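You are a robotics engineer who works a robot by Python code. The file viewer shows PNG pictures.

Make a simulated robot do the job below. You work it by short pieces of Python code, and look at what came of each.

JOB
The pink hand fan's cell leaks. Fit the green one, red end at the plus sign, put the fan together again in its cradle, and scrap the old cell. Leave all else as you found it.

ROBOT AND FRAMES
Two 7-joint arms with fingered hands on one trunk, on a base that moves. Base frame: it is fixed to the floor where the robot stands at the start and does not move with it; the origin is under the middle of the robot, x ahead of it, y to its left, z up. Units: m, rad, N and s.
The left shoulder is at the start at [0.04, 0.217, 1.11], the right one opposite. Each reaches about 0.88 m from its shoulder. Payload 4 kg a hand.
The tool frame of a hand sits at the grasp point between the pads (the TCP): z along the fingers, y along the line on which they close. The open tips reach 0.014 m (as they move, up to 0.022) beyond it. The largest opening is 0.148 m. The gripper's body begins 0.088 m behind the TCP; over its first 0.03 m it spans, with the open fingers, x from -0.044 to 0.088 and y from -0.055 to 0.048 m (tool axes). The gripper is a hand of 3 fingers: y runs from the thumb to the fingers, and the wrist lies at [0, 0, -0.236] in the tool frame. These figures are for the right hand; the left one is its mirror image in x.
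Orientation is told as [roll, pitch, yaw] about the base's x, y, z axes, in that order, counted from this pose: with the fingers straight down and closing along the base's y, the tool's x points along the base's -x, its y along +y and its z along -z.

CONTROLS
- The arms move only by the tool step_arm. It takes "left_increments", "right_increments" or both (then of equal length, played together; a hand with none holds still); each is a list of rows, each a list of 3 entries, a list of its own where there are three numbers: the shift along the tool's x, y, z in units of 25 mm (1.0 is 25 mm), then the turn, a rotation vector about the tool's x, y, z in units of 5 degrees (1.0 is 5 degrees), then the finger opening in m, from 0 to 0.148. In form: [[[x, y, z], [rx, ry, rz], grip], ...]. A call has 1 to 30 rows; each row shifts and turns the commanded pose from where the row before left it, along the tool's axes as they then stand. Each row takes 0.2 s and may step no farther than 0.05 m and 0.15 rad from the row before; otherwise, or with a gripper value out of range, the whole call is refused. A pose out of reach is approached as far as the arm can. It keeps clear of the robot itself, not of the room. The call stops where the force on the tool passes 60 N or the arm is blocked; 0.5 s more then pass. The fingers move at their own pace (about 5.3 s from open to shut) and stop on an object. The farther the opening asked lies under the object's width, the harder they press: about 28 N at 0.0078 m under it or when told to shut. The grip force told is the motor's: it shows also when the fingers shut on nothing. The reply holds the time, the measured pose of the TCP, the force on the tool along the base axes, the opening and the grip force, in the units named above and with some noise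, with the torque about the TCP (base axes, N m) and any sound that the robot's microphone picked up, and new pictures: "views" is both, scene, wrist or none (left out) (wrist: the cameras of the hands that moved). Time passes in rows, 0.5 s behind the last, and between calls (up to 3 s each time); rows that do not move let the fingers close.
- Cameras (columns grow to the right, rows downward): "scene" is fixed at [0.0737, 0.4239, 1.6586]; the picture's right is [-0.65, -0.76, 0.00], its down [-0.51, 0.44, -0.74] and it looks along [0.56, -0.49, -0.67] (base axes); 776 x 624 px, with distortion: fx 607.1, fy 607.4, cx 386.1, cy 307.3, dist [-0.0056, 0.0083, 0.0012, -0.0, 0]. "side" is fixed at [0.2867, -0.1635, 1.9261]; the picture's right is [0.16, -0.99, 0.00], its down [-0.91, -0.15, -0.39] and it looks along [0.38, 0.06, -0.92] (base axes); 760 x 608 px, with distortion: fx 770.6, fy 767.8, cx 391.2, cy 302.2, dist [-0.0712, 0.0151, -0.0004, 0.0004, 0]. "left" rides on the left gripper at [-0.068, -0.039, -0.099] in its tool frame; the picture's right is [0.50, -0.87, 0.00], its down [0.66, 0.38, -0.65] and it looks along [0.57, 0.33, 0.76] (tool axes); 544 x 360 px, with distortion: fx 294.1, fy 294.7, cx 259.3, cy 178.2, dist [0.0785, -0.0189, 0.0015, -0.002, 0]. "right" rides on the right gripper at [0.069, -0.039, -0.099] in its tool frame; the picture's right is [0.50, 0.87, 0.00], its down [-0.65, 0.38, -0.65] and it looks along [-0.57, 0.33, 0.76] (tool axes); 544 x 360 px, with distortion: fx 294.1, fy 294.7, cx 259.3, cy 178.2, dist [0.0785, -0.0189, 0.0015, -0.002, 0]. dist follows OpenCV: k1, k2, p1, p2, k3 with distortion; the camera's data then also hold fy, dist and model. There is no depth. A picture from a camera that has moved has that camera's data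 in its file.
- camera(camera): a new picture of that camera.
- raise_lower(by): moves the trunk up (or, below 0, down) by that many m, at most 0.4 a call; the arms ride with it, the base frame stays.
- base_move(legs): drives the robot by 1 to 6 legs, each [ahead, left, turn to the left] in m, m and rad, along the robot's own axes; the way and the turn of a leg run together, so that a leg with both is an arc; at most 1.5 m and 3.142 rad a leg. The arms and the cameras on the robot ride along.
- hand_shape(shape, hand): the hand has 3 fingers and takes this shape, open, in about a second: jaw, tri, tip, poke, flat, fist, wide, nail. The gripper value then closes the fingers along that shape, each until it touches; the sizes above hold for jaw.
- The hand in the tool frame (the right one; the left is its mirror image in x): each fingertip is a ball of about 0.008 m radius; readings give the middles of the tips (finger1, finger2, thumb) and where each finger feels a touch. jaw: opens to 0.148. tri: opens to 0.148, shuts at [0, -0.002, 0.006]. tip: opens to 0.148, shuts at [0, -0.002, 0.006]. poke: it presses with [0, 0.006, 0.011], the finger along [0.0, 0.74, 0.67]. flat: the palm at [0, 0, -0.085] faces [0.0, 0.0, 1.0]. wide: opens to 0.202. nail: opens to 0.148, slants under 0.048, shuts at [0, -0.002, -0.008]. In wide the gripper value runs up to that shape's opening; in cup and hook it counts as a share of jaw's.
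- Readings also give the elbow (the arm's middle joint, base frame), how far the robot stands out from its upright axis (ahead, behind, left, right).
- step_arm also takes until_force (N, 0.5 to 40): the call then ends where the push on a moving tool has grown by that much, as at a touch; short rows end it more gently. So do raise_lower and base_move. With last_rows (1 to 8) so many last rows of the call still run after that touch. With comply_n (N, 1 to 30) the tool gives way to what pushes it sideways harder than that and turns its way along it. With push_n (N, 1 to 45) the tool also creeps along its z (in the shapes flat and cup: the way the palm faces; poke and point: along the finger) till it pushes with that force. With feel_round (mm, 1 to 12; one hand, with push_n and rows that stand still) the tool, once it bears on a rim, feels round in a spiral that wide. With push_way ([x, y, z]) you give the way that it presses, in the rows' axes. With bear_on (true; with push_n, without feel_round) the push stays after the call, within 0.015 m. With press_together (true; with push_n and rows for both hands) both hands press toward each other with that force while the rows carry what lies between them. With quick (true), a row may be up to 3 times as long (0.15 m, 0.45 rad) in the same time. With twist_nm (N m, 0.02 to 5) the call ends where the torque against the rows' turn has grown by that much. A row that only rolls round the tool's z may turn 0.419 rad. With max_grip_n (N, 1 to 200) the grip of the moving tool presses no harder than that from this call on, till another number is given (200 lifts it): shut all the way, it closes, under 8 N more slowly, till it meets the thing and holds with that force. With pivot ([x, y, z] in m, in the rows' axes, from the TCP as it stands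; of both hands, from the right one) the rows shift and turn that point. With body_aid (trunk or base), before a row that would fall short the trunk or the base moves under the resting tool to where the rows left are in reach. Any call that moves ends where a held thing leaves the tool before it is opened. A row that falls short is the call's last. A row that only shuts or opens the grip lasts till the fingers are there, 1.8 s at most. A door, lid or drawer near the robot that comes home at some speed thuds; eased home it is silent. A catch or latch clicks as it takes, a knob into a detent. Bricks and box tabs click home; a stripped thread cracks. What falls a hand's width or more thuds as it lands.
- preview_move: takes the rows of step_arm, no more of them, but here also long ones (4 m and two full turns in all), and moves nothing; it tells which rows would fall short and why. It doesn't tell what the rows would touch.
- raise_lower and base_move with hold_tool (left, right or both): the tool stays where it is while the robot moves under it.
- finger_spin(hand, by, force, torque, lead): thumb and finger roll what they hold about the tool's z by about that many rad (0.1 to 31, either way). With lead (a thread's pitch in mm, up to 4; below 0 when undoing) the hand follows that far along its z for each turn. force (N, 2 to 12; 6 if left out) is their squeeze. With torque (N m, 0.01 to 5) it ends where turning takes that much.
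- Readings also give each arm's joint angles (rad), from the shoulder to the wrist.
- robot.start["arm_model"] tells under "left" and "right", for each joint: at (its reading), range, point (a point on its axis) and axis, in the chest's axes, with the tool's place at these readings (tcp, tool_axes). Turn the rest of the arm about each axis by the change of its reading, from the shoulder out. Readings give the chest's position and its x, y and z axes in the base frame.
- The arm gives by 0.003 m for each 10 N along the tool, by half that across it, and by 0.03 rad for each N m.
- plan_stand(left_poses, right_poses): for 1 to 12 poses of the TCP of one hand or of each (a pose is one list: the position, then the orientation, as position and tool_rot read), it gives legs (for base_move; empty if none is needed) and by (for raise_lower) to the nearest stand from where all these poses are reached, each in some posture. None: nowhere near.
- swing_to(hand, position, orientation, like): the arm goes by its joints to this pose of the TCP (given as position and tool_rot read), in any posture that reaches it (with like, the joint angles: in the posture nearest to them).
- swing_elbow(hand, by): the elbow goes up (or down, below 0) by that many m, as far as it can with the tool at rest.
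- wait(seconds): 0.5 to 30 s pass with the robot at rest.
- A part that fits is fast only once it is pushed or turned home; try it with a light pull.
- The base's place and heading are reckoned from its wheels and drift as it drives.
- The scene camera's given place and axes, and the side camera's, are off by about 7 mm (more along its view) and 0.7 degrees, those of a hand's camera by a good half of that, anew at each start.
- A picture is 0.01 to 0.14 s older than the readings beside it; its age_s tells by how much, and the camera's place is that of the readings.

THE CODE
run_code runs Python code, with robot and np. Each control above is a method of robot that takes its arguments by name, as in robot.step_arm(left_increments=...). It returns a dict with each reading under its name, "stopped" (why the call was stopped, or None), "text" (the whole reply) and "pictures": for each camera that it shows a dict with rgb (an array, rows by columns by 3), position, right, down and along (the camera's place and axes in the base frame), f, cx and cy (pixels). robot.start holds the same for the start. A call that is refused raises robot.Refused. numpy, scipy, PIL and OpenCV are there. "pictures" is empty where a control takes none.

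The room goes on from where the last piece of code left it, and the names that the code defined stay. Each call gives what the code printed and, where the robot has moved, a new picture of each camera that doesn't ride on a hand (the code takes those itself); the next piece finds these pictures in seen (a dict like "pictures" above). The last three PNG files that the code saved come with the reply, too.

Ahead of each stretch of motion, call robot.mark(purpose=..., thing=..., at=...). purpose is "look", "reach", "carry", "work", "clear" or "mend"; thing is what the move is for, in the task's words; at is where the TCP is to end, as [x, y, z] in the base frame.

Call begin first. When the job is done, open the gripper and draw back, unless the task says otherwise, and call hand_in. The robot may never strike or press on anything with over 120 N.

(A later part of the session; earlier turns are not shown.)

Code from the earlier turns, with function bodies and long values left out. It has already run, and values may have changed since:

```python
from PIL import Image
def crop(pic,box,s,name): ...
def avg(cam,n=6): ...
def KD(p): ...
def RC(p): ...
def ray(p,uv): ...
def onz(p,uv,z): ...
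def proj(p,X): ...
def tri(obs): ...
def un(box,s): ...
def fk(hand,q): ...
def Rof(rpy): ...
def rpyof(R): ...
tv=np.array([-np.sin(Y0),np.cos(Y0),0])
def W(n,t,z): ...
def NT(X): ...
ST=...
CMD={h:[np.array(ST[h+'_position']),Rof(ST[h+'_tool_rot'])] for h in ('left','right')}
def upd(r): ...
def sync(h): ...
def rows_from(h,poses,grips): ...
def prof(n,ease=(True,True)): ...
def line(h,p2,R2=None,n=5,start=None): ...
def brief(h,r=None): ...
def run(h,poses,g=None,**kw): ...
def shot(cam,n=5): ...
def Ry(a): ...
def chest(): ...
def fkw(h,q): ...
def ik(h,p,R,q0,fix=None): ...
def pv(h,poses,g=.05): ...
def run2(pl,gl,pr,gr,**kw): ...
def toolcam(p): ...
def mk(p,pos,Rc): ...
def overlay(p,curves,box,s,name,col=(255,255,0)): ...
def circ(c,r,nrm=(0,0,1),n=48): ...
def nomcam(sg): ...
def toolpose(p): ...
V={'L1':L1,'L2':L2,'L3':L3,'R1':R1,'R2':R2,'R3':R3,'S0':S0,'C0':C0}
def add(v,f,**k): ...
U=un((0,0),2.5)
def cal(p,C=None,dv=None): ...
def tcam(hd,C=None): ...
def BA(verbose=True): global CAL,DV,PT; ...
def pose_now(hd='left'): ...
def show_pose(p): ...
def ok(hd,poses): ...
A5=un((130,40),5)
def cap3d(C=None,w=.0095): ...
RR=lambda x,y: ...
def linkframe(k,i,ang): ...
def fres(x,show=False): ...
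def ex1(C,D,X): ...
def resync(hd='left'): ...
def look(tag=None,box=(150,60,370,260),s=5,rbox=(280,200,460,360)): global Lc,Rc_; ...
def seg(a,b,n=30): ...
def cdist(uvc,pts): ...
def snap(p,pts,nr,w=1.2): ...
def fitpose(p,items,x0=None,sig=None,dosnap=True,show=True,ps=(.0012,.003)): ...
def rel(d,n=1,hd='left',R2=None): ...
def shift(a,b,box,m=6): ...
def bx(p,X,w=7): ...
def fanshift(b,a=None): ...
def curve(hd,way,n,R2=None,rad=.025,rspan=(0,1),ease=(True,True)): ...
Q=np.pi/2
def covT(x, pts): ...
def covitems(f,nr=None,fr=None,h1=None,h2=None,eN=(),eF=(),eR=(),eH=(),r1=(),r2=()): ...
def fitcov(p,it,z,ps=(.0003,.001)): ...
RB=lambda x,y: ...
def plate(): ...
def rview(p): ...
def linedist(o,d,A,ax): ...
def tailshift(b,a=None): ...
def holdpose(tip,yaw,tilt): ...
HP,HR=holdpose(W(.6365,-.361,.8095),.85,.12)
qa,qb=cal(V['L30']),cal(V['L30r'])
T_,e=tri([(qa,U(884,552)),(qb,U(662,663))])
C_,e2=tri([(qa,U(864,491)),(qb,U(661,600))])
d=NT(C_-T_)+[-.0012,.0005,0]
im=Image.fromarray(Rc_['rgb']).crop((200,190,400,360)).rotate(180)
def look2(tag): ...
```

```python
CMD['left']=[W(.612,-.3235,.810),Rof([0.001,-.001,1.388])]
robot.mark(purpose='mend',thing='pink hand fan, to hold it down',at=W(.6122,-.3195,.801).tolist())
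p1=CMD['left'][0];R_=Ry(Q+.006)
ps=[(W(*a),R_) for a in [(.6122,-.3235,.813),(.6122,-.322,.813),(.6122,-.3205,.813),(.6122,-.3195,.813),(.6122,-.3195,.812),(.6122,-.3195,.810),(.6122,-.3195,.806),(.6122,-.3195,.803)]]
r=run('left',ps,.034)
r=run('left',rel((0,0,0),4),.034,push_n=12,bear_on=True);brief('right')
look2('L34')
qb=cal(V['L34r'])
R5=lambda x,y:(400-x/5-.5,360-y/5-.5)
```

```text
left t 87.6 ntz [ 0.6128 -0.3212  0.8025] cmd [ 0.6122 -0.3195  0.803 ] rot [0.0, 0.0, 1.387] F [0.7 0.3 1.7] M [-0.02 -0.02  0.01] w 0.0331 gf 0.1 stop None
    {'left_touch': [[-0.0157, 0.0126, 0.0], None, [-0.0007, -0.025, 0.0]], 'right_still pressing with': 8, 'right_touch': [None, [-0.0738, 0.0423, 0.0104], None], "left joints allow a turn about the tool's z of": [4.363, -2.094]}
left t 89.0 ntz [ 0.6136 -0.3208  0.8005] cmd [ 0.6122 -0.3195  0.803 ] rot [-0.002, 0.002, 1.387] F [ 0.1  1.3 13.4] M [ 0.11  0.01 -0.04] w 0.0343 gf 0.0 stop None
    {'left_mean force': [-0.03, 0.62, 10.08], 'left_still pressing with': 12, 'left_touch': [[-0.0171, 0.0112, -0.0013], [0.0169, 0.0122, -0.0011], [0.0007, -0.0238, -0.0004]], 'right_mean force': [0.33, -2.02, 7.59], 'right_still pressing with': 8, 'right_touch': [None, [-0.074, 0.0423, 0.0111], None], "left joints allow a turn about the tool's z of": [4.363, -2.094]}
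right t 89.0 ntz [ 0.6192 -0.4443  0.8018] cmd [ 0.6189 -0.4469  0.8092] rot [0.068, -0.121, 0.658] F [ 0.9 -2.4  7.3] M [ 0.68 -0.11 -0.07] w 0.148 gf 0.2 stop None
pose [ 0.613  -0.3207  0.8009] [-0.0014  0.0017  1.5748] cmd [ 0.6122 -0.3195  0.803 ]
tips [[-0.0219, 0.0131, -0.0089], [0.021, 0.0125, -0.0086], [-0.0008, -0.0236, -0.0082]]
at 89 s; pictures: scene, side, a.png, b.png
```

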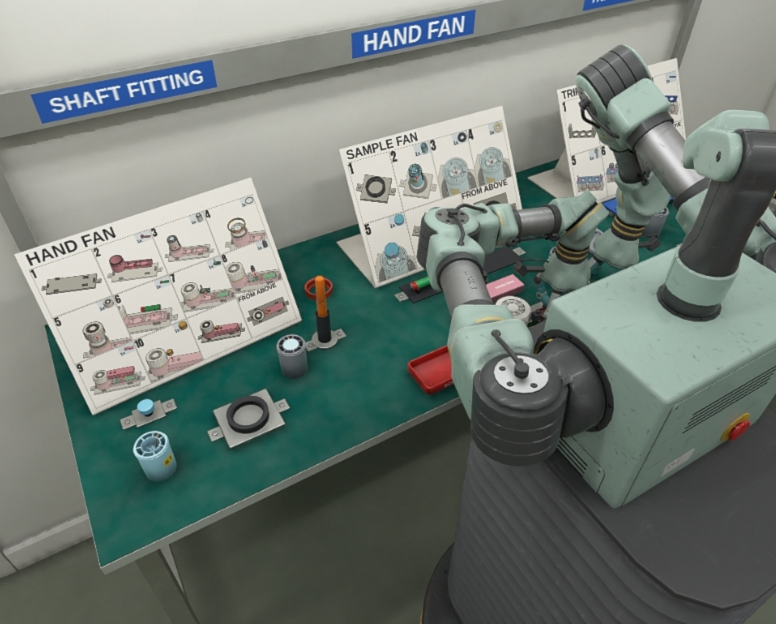

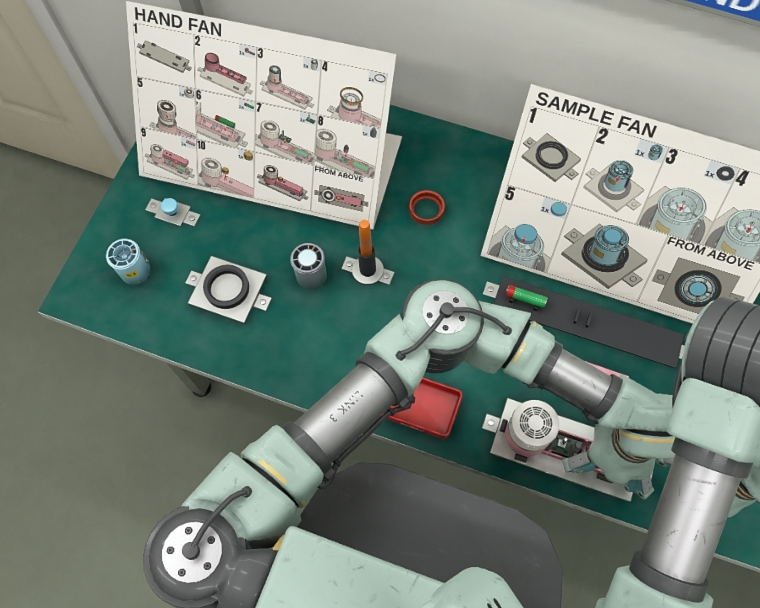

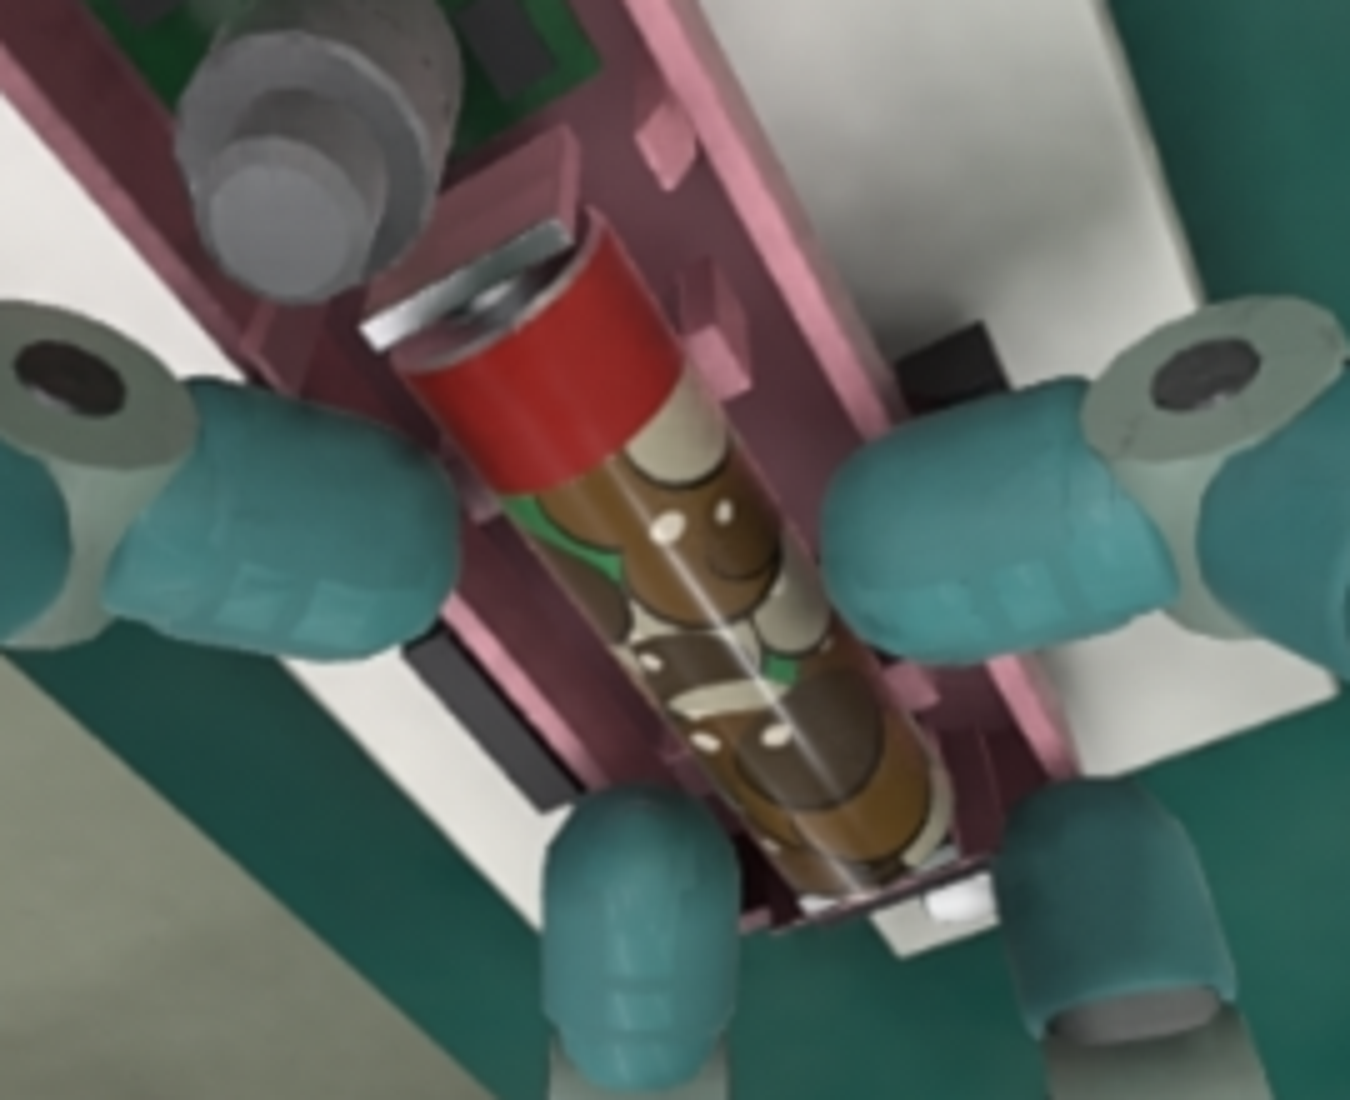

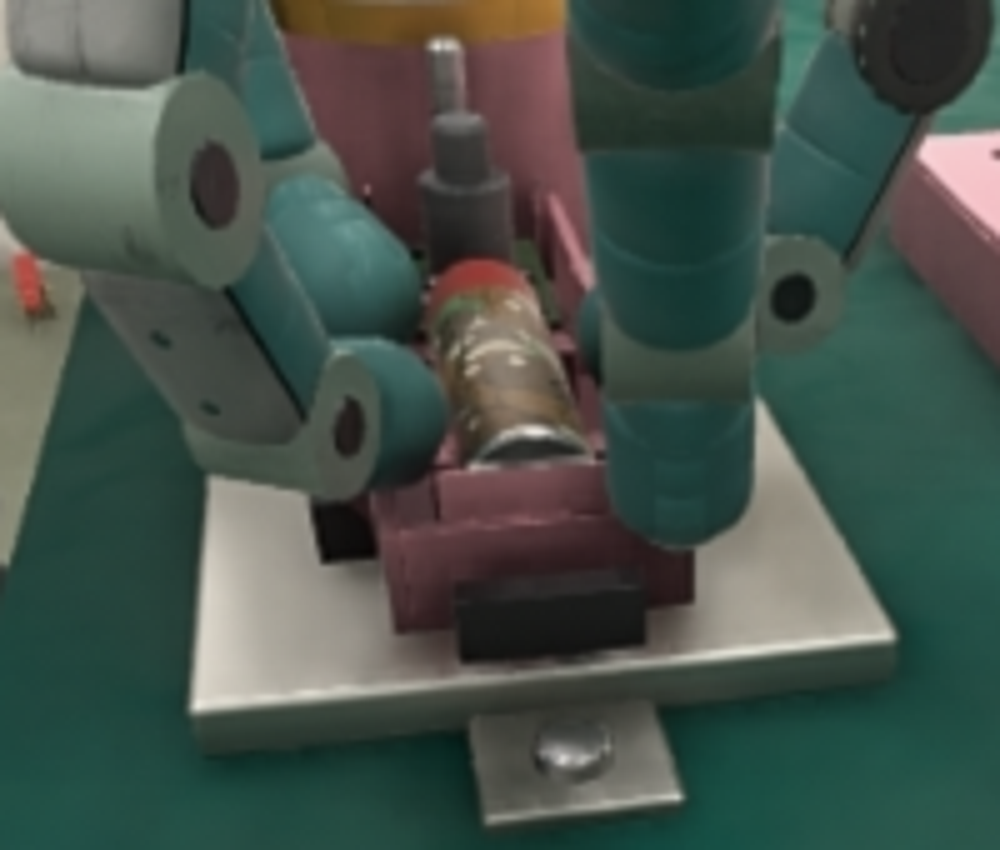

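```python
def ont(q,uv,t): o,d=ray(q,uv);return NT(o+d*(t-o@tv)/(d@tv))
print(ont(qb,R5(520,522),-.361),ont(qb,R5(520,465),-.357),ont(qb,R5(528,425),-.3527))
CMD['right']=[W(.6194,-.4445,.7997),HR]
pp=CMD['right'][0]
robot.mark(purpose='reach',thing='old cell',at=(pp+W(-.0178,0,.0105)).tolist())
ps=[(pp+W(*d),HR) for d in [(0,0,.005),(-.001,-.001,.010),(-.006,-.001,.0125),(-.013,-.001,.0125),(-.0178,-.001,.0115)]]
r=run('right',ok('right',ps));brief('left')
look2('L35');show_pose(Rc_);print(ST['right_fingertips'])
a,R=toolpose(Rc_);print('tip',NT(a+R@ST['right_fingertips'][1]))
```

```text
[ 0.615  -0.361   0.8019] [ 0.6159 -0.357   0.8074] [ 0.6176 -0.3527  0.8105]
right t 90.4 ntz [ 0.601  -0.4457  0.8093] cmd [ 0.6016 -0.4455  0.8112] rot [0.061, -0.106, 0.658] F [-0.1  0.2  0.7] M [-0.02 -0.04  0.02] w 0.148 gf 0.0 stop None
    {'left_still pressing with': 12, 'left_touch': [[-0.017, 0.0113, 0.0007], [0.0161, 0.0125, 0.0003], [0.0004, -0.0251, 0.0002]], "right joints allow a turn about the tool's z of": [3.491, -1.571]}
left t 90.4 ntz [ 0.6128 -0.3206  0.8027] cmd [ 0.6122 -0.3195  0.803 ] rot [0.001, 0.0, 1.385] F [-1.  -0.3 10.6] M [ 0.04  0.08 -0.04] w 0.0331 gf 0.0 stop None
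pose [ 0.6132 -0.3195  0.8013] [-0.0002  0.0004  1.5741] cmd [ 0.6122 -0.3195  0.803 ]
tips [[-0.0213, 0.0118, -0.0081], [0.021, 0.0122, -0.0073], [0.0004, -0.0253, -0.0078]]
pose [ 0.6018 -0.4442  0.8079] [ 0.0588 -0.1044  0.8458] cmd [ 0.6016 -0.4455  0.8112]
[[0.0709, 0.0408, 0.0063], [-0.0709, 0.041, 0.0053], [0.0003, -0.0818, 0.0059]]
tip [ 0.6179 -0.3639  0.8124]
at 90 s; pictures: scene, side, a.png, b.png
```

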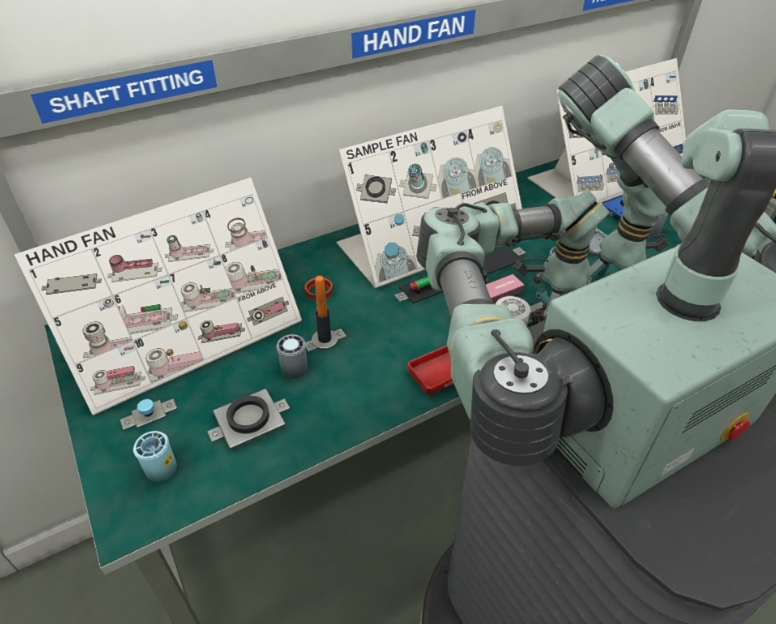

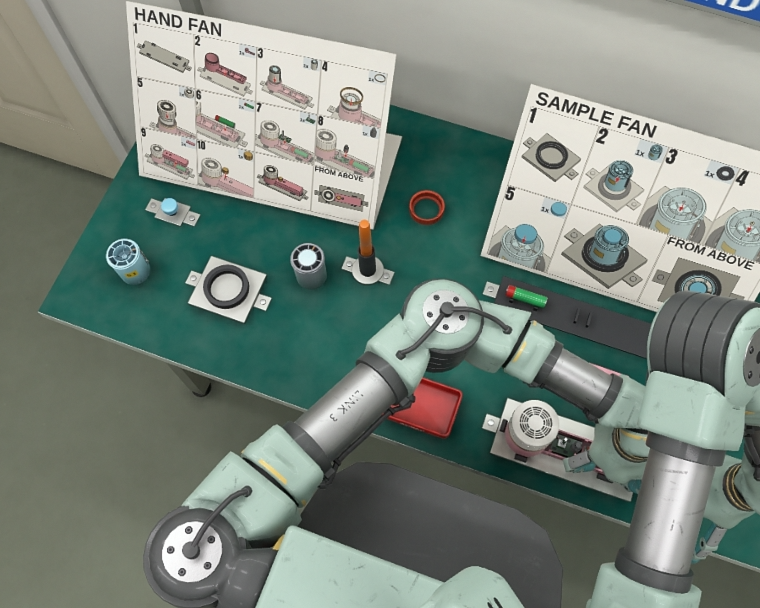

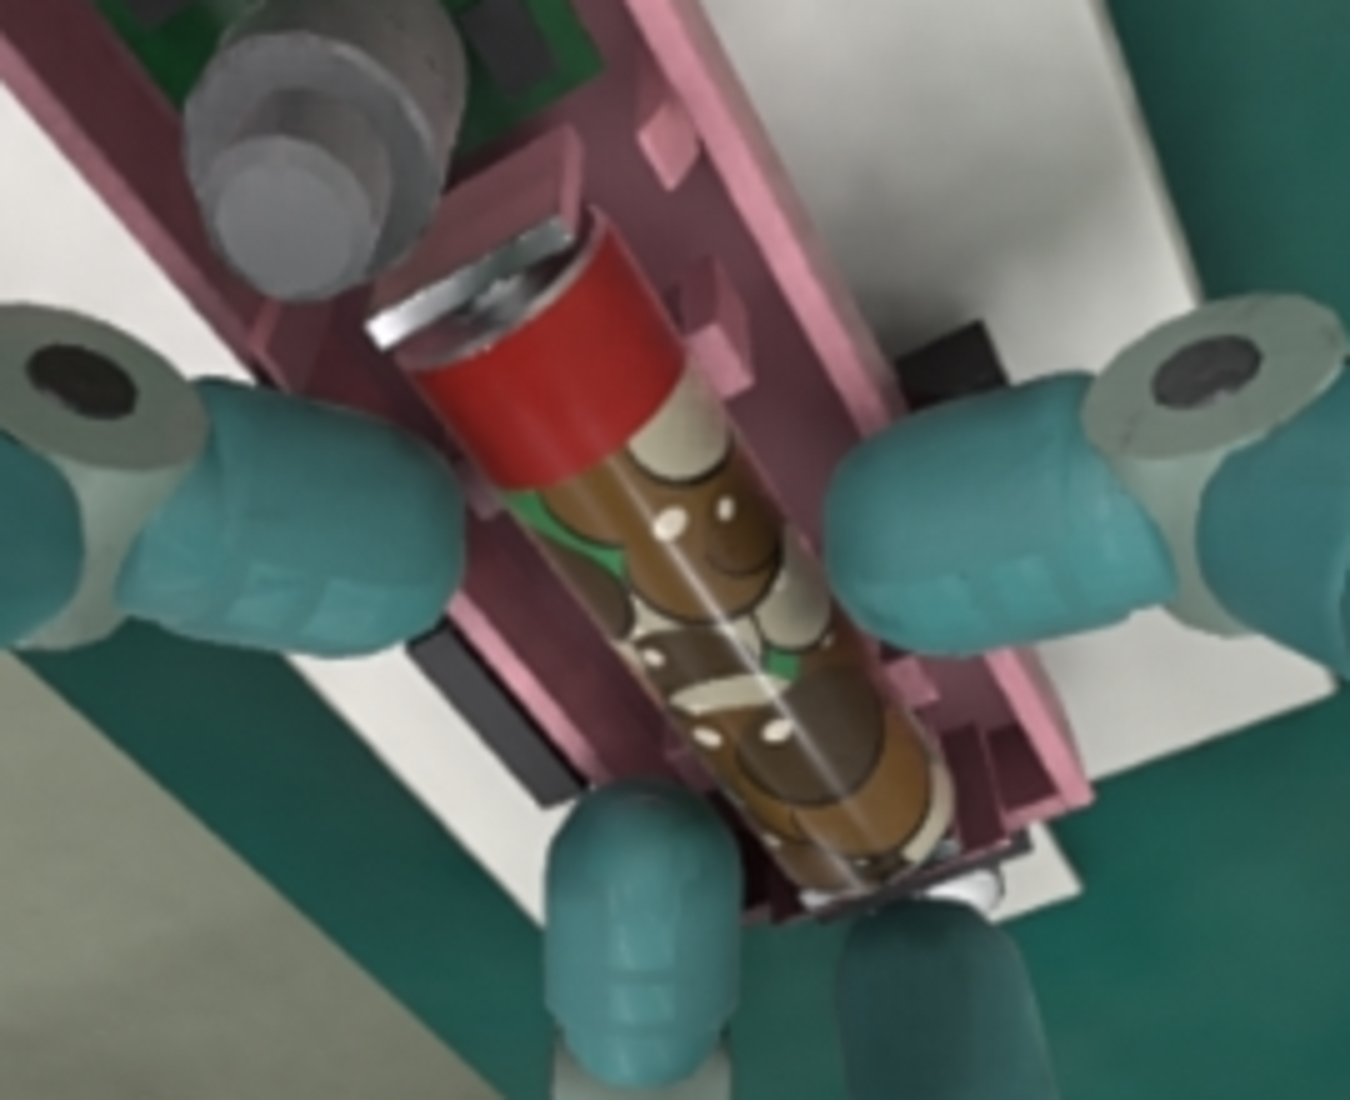

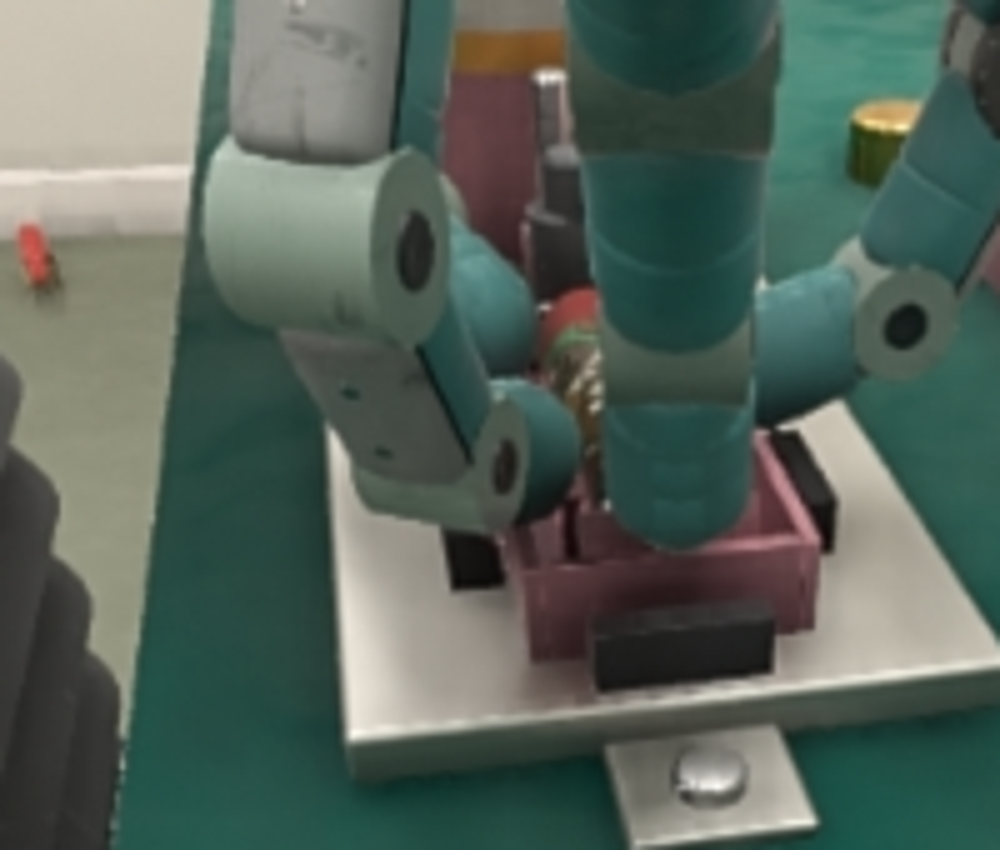

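```python
T_,e=tri([(cal(V['L35']),A5(935,985)),(cal(V['L35r']),R5(678,472))]);print(NT(T_),e)
pp=CMD['right'][0]
robot.mark(purpose='work',thing='old cell',at=(pp+W(0,.012,.008)).tolist())
ps=[(pp+W(*d),HR) for d in [(0,.002,.001),(0,.004,.0012),(.0003,.006,.0012),(.0006,.008,.0012),(.0009,.010,.0012),(.0012,.012,.0012),(.0012,.012,.0012),(.0012,.012,.0012)]]
r=run('right',ok('right',ps));brief('left')
look2('L36');print(ST['right_fingertips'])
```

```text
[ 0.6185 -0.3636  0.8127] [array([-1.5,  0.4]), array([-1.2, -0.1])]
right t 92.5 ntz [ 0.6029 -0.4349  0.8126] cmd [ 0.6028 -0.4335  0.8124] rot [0.065, -0.112, 0.654] F [-0.4 -6.7  4.6] M [ 0.34 -0.11 -0.05] w 0.1481 gf 0.0 stop None
    {'left_mean force': [0.27, 0.46, 12.48], 'left_still pressing with': 12, 'left_touch': [[-0.0172, 0.0125, -0.0002], [0.0171, 0.0124, 0.0011], [-0.0002, -0.0253, 0.0003]], 'right_mean force': [-1.73, -5.12, 4.2], 'right_touch': [None, [-0.0711, 0.0431, 0.0139], None], "right joints allow a turn about the tool's z of": [3.142, -1.571]}
left t 92.5 ntz [ 0.6128 -0.3209  0.8023] cmd [ 0.6122 -0.3195  0.803 ] rot [-0.002, 0.002, 1.387] F [ 1.3  0.2 12.4] M [0.06 0.03 0.  ] w 0.035 gf 0.1 stop None
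pose [ 0.6125 -0.3201  0.8014] [-0.001   0.0025  1.5743] cmd [ 0.6122 -0.3195  0.803 ]
tips [[-0.0223, 0.0115, -0.0079], [0.0226, 0.0117, -0.0076], [0.0004, -0.0253, -0.0078]]
[[0.0709, 0.0408, 0.0063], [-0.0684, 0.0389, 0.0088], [0.0003, -0.0818, 0.0059]]
at 92 s; pictures: scene, side, a.png, b.png
```

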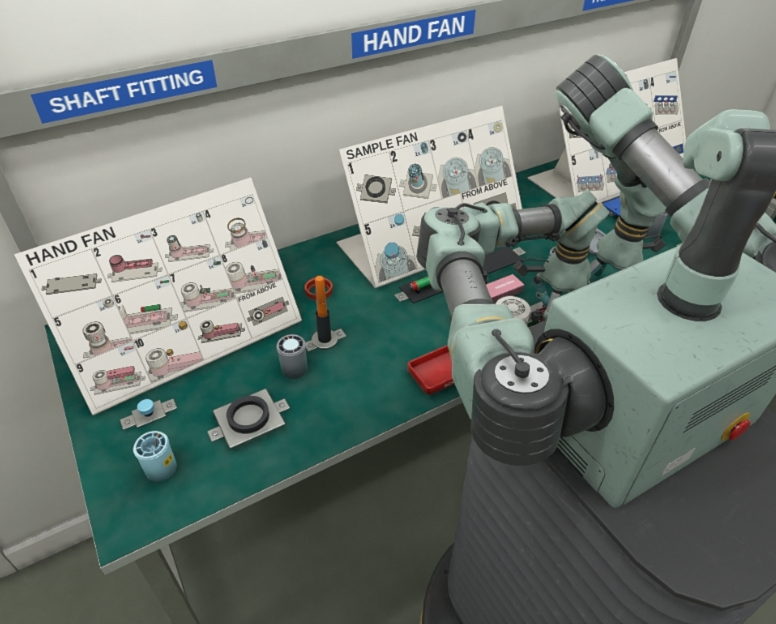

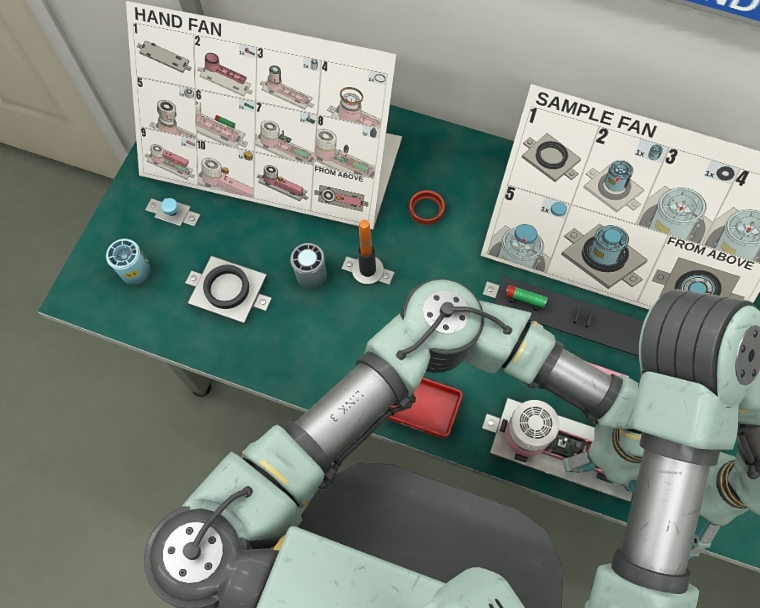

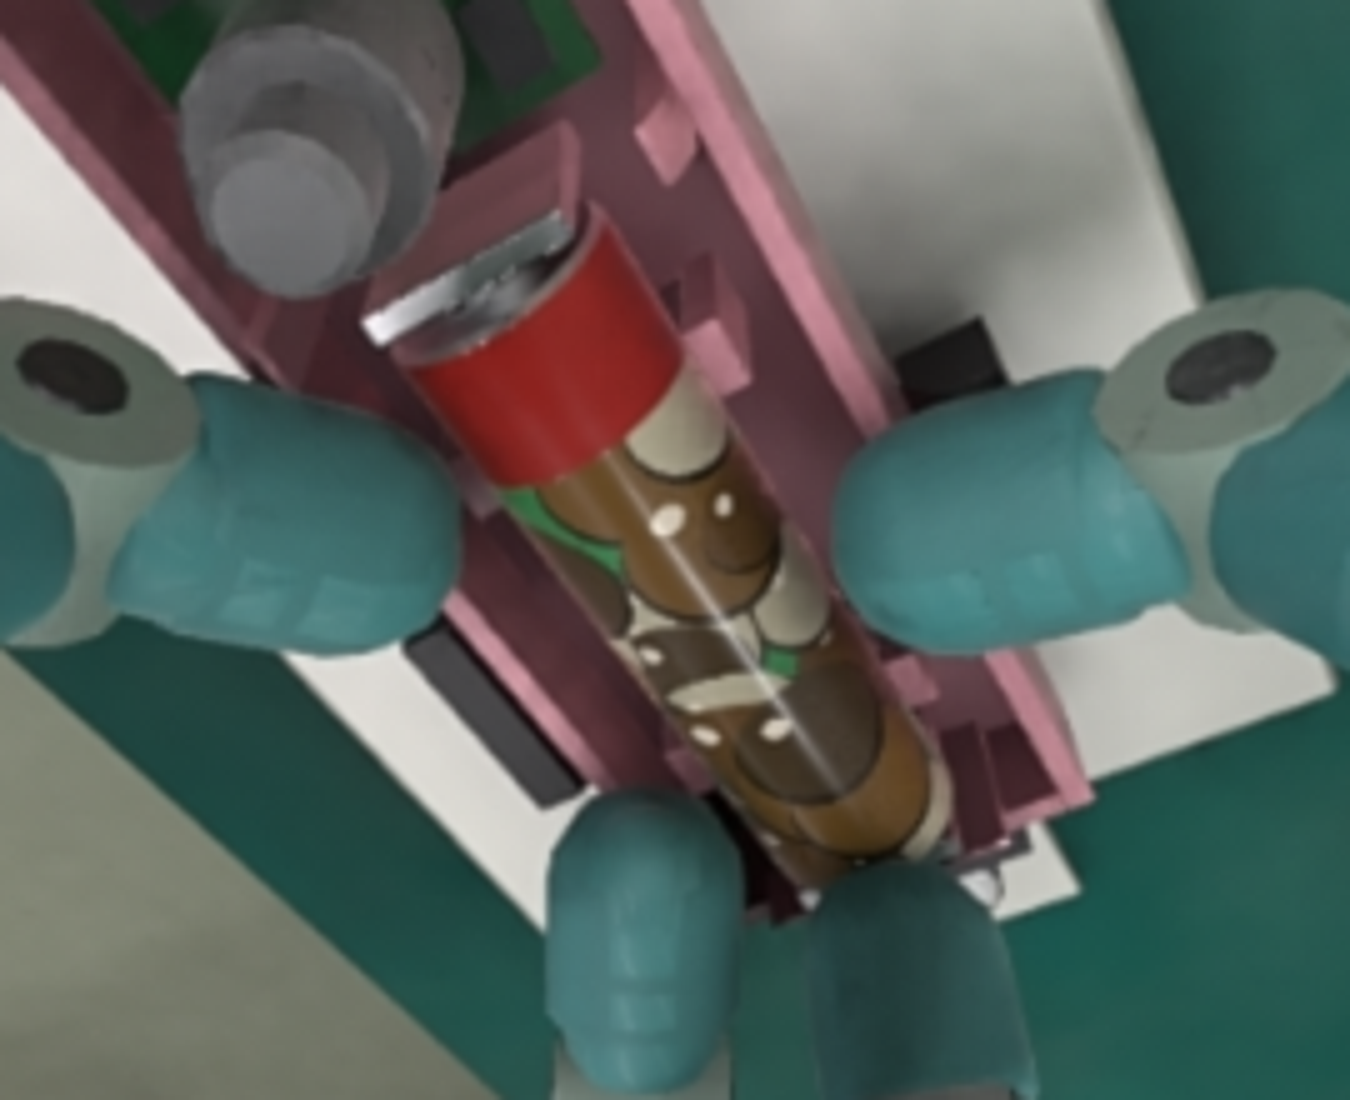

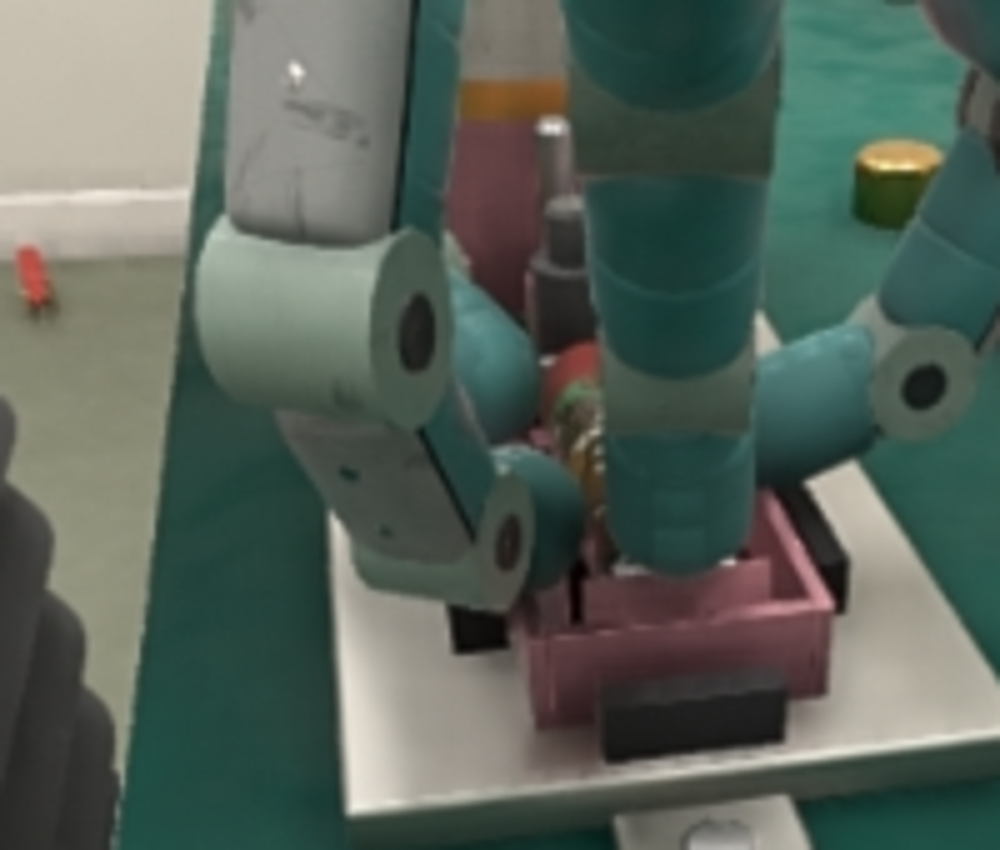

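```python
tip0=CMD['right'][0]+HR@np.array([-.0708,.0408,.0065])
def rp(d,tilt): return holdpose(tip0+W(*d),.85,tilt)
ps=[rp((.0003,.002,.0008),.14),rp((.0005,.004,.002),.16),rp((.0007,.006,.0038),.18),rp((.0009,.0075,.006),.19)];ps+=[ps[-1]]*2
r=run('right',ok('right',ps));brief('left')
look2('L37');print(ST['right_fingertips'])
```

```text
right t 93.8 ntz [ 0.6031 -0.4266  0.8125] cmd [ 0.6038 -0.4256  0.8127] rot [0.094, -0.164, 0.656] F [-0.2  0.5 -0.5] M [ 0.01 -0.02 -0.04] w 0.1479 gf 0.0 stop None
    {'left_mean force': [-0.16, -0.81, 12.71], 'left_still pressing with': 12, 'left_touch': [[-0.0168, 0.0115, 0.0], [0.0172, 0.013, 0.0001], [-0.0002, -0.0249, 0.0002]], 'right_mean force': [0.32, 0.24, 0.05], "right joints allow a turn about the tool's z of": [3.491, -1.571]}
left t 93.8 ntz [ 0.613  -0.3209  0.8025] cmd [ 0.6122 -0.3195  0.803 ] rot [0.0, 0.004, 1.387] F [ 1.2 -1.1 13.1] M [0.02 0.04 0.05] w 0.0343 gf 0.1 stop None
pose [ 0.6126 -0.32    0.8017] [0.0001 0.004  1.5737] cmd [ 0.6122 -0.3195  0.803 ]
tips [[-0.0221, 0.0127, -0.0079], [0.0216, 0.0133, -0.0086], [0.0004, -0.0253, -0.0078]]
[[0.0709, 0.0408, 0.0063], [-0.0704, 0.0406, 0.0061], [0.0003, -0.0818, 0.0059]]
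at 94 s; pictures: scene, side, a.png, b.png
```

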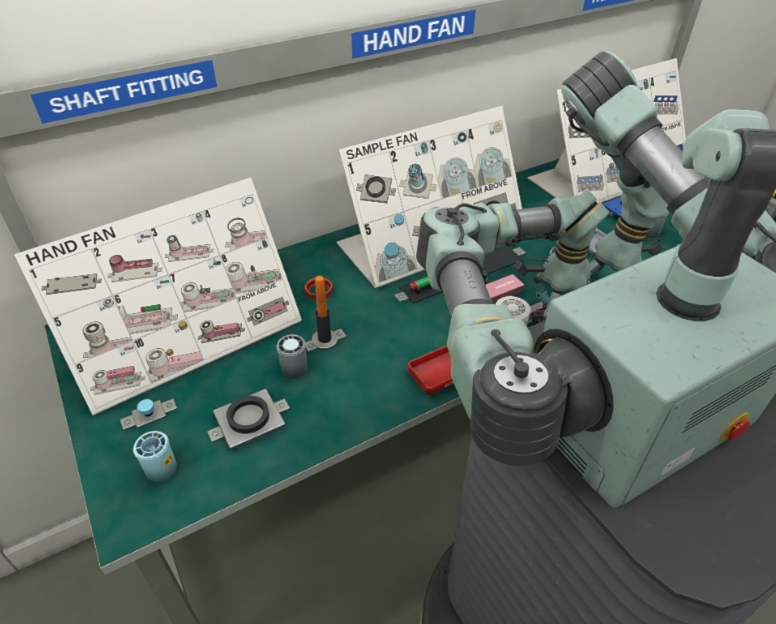

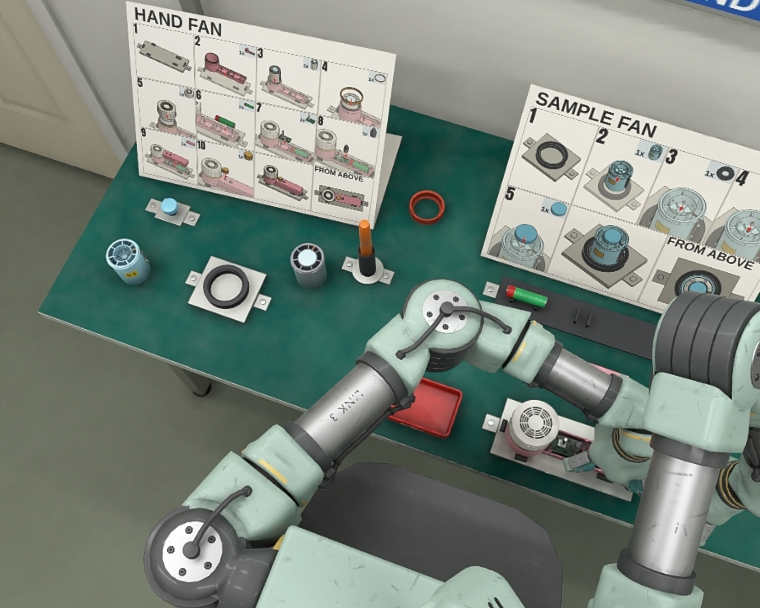

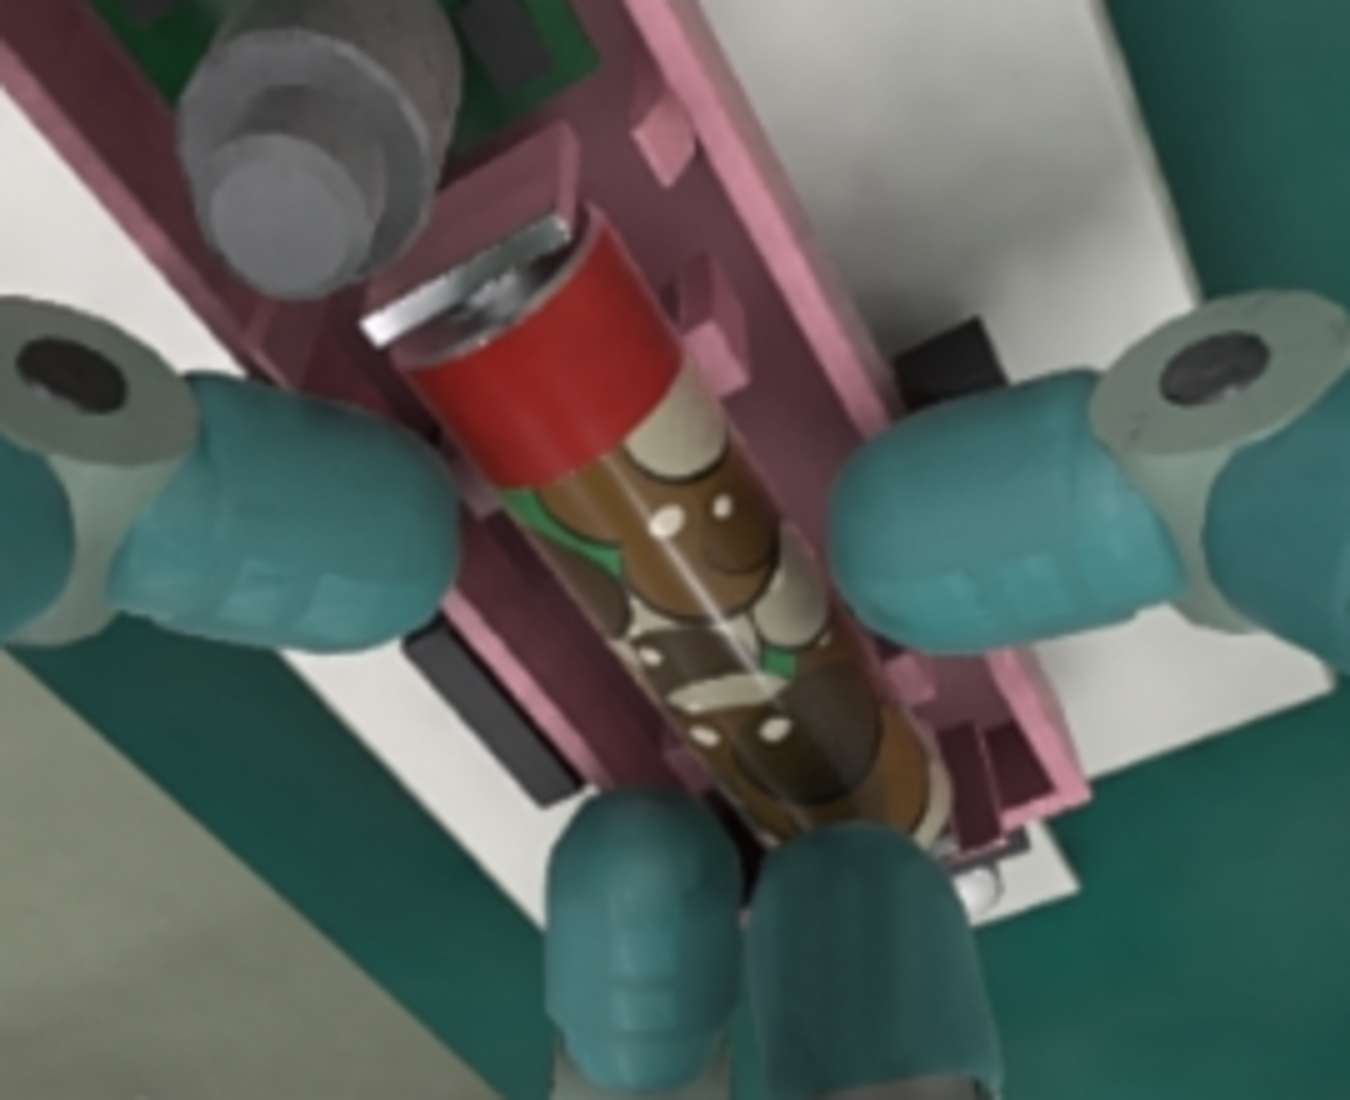

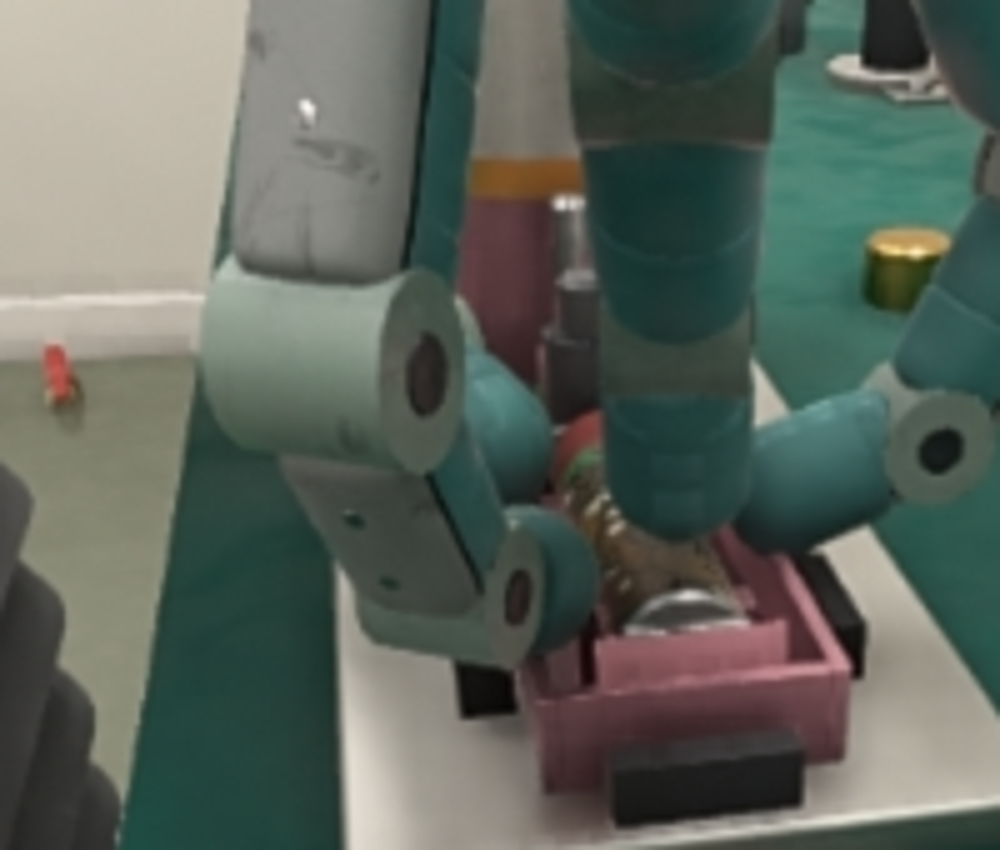

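```python
ps=[holdpose(W(.6185,-.350,.8225),.85,.15),holdpose(W(.6183,-.3525,.8215),.85,.11),holdpose(W(.6183,-.3525,.8195),.85,.10)]
r=run('right',ok('right',ps))
Rr=CMD['right'][1]
r=run('right',rel((0,0,0),8,'right'),push_n=20,push_way=(Rr.T@W(0,-.25,-1)).tolist());brief('left')
look2('L38');print(ST['right_fingertips'])
```

```text
right t 94.7 ntz [ 0.6017 -0.4323  0.8171] cmd [ 0.6022 -0.4329  0.8178] rot [0.05, -0.088, 0.66] F [-0.7  0.8 -0.6] M [ 0.05 -0.04  0.  ] w 0.1479 gf 0.1 stop None
    {'left_still pressing with': 12, 'left_touch': [[-0.0172, 0.0116, 0.0007], [0.0166, 0.0126, 0.0003], [0.0, -0.0258, 0.0003]], "right joints allow a turn about the tool's z of": [3.142, -1.571]}
right t 96.9 ntz [ 0.6029 -0.4382  0.8055] cmd [ 0.6022 -0.4329  0.8178] rot [0.071, -0.131, 0.664] F [-3.4 -1.9 17.9] M [ 1.61 -0.31  0.17] w 0.1481 gf 0.0 stop None
    {'left_mean force': [0.29, -0.66, 12.05], 'left_still pressing with': 12, 'left_touch': [[-0.0173, 0.0123, 0.0005], [0.0169, 0.0118, -0.0002], None], 'right_mean force': [-1.91, -2.45, 12.84], 'right_touch': [None, [-0.0733, 0.044, 0.0092], None], "right joints allow a turn about the tool's z of": [2.793, -1.571]}
left t 96.9 ntz [ 0.6127 -0.3209  0.8024] cmd [ 0.6122 -0.3195  0.803 ] rot [0.002, 0.002, 1.387] F [-0.4 -1.1 12.8] M [0.03 0.09 0.  ] w 0.0343 gf 0.1 stop None
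pose [ 0.6129 -0.3197  0.8011] [0.0016 0.0017 1.5761] cmd [ 0.6122 -0.3195  0.803 ]
tips [[-0.022, 0.0119, -0.008], [0.0222, 0.0124, -0.0082], [0.0004, -0.0253, -0.0078]]
[[0.0709, 0.0408, 0.0063], [-0.075, 0.0438, 0.0042], [0.0003, -0.0818, 0.0059]]
at 97 s; pictures: scene, side, a.png, b.png
```

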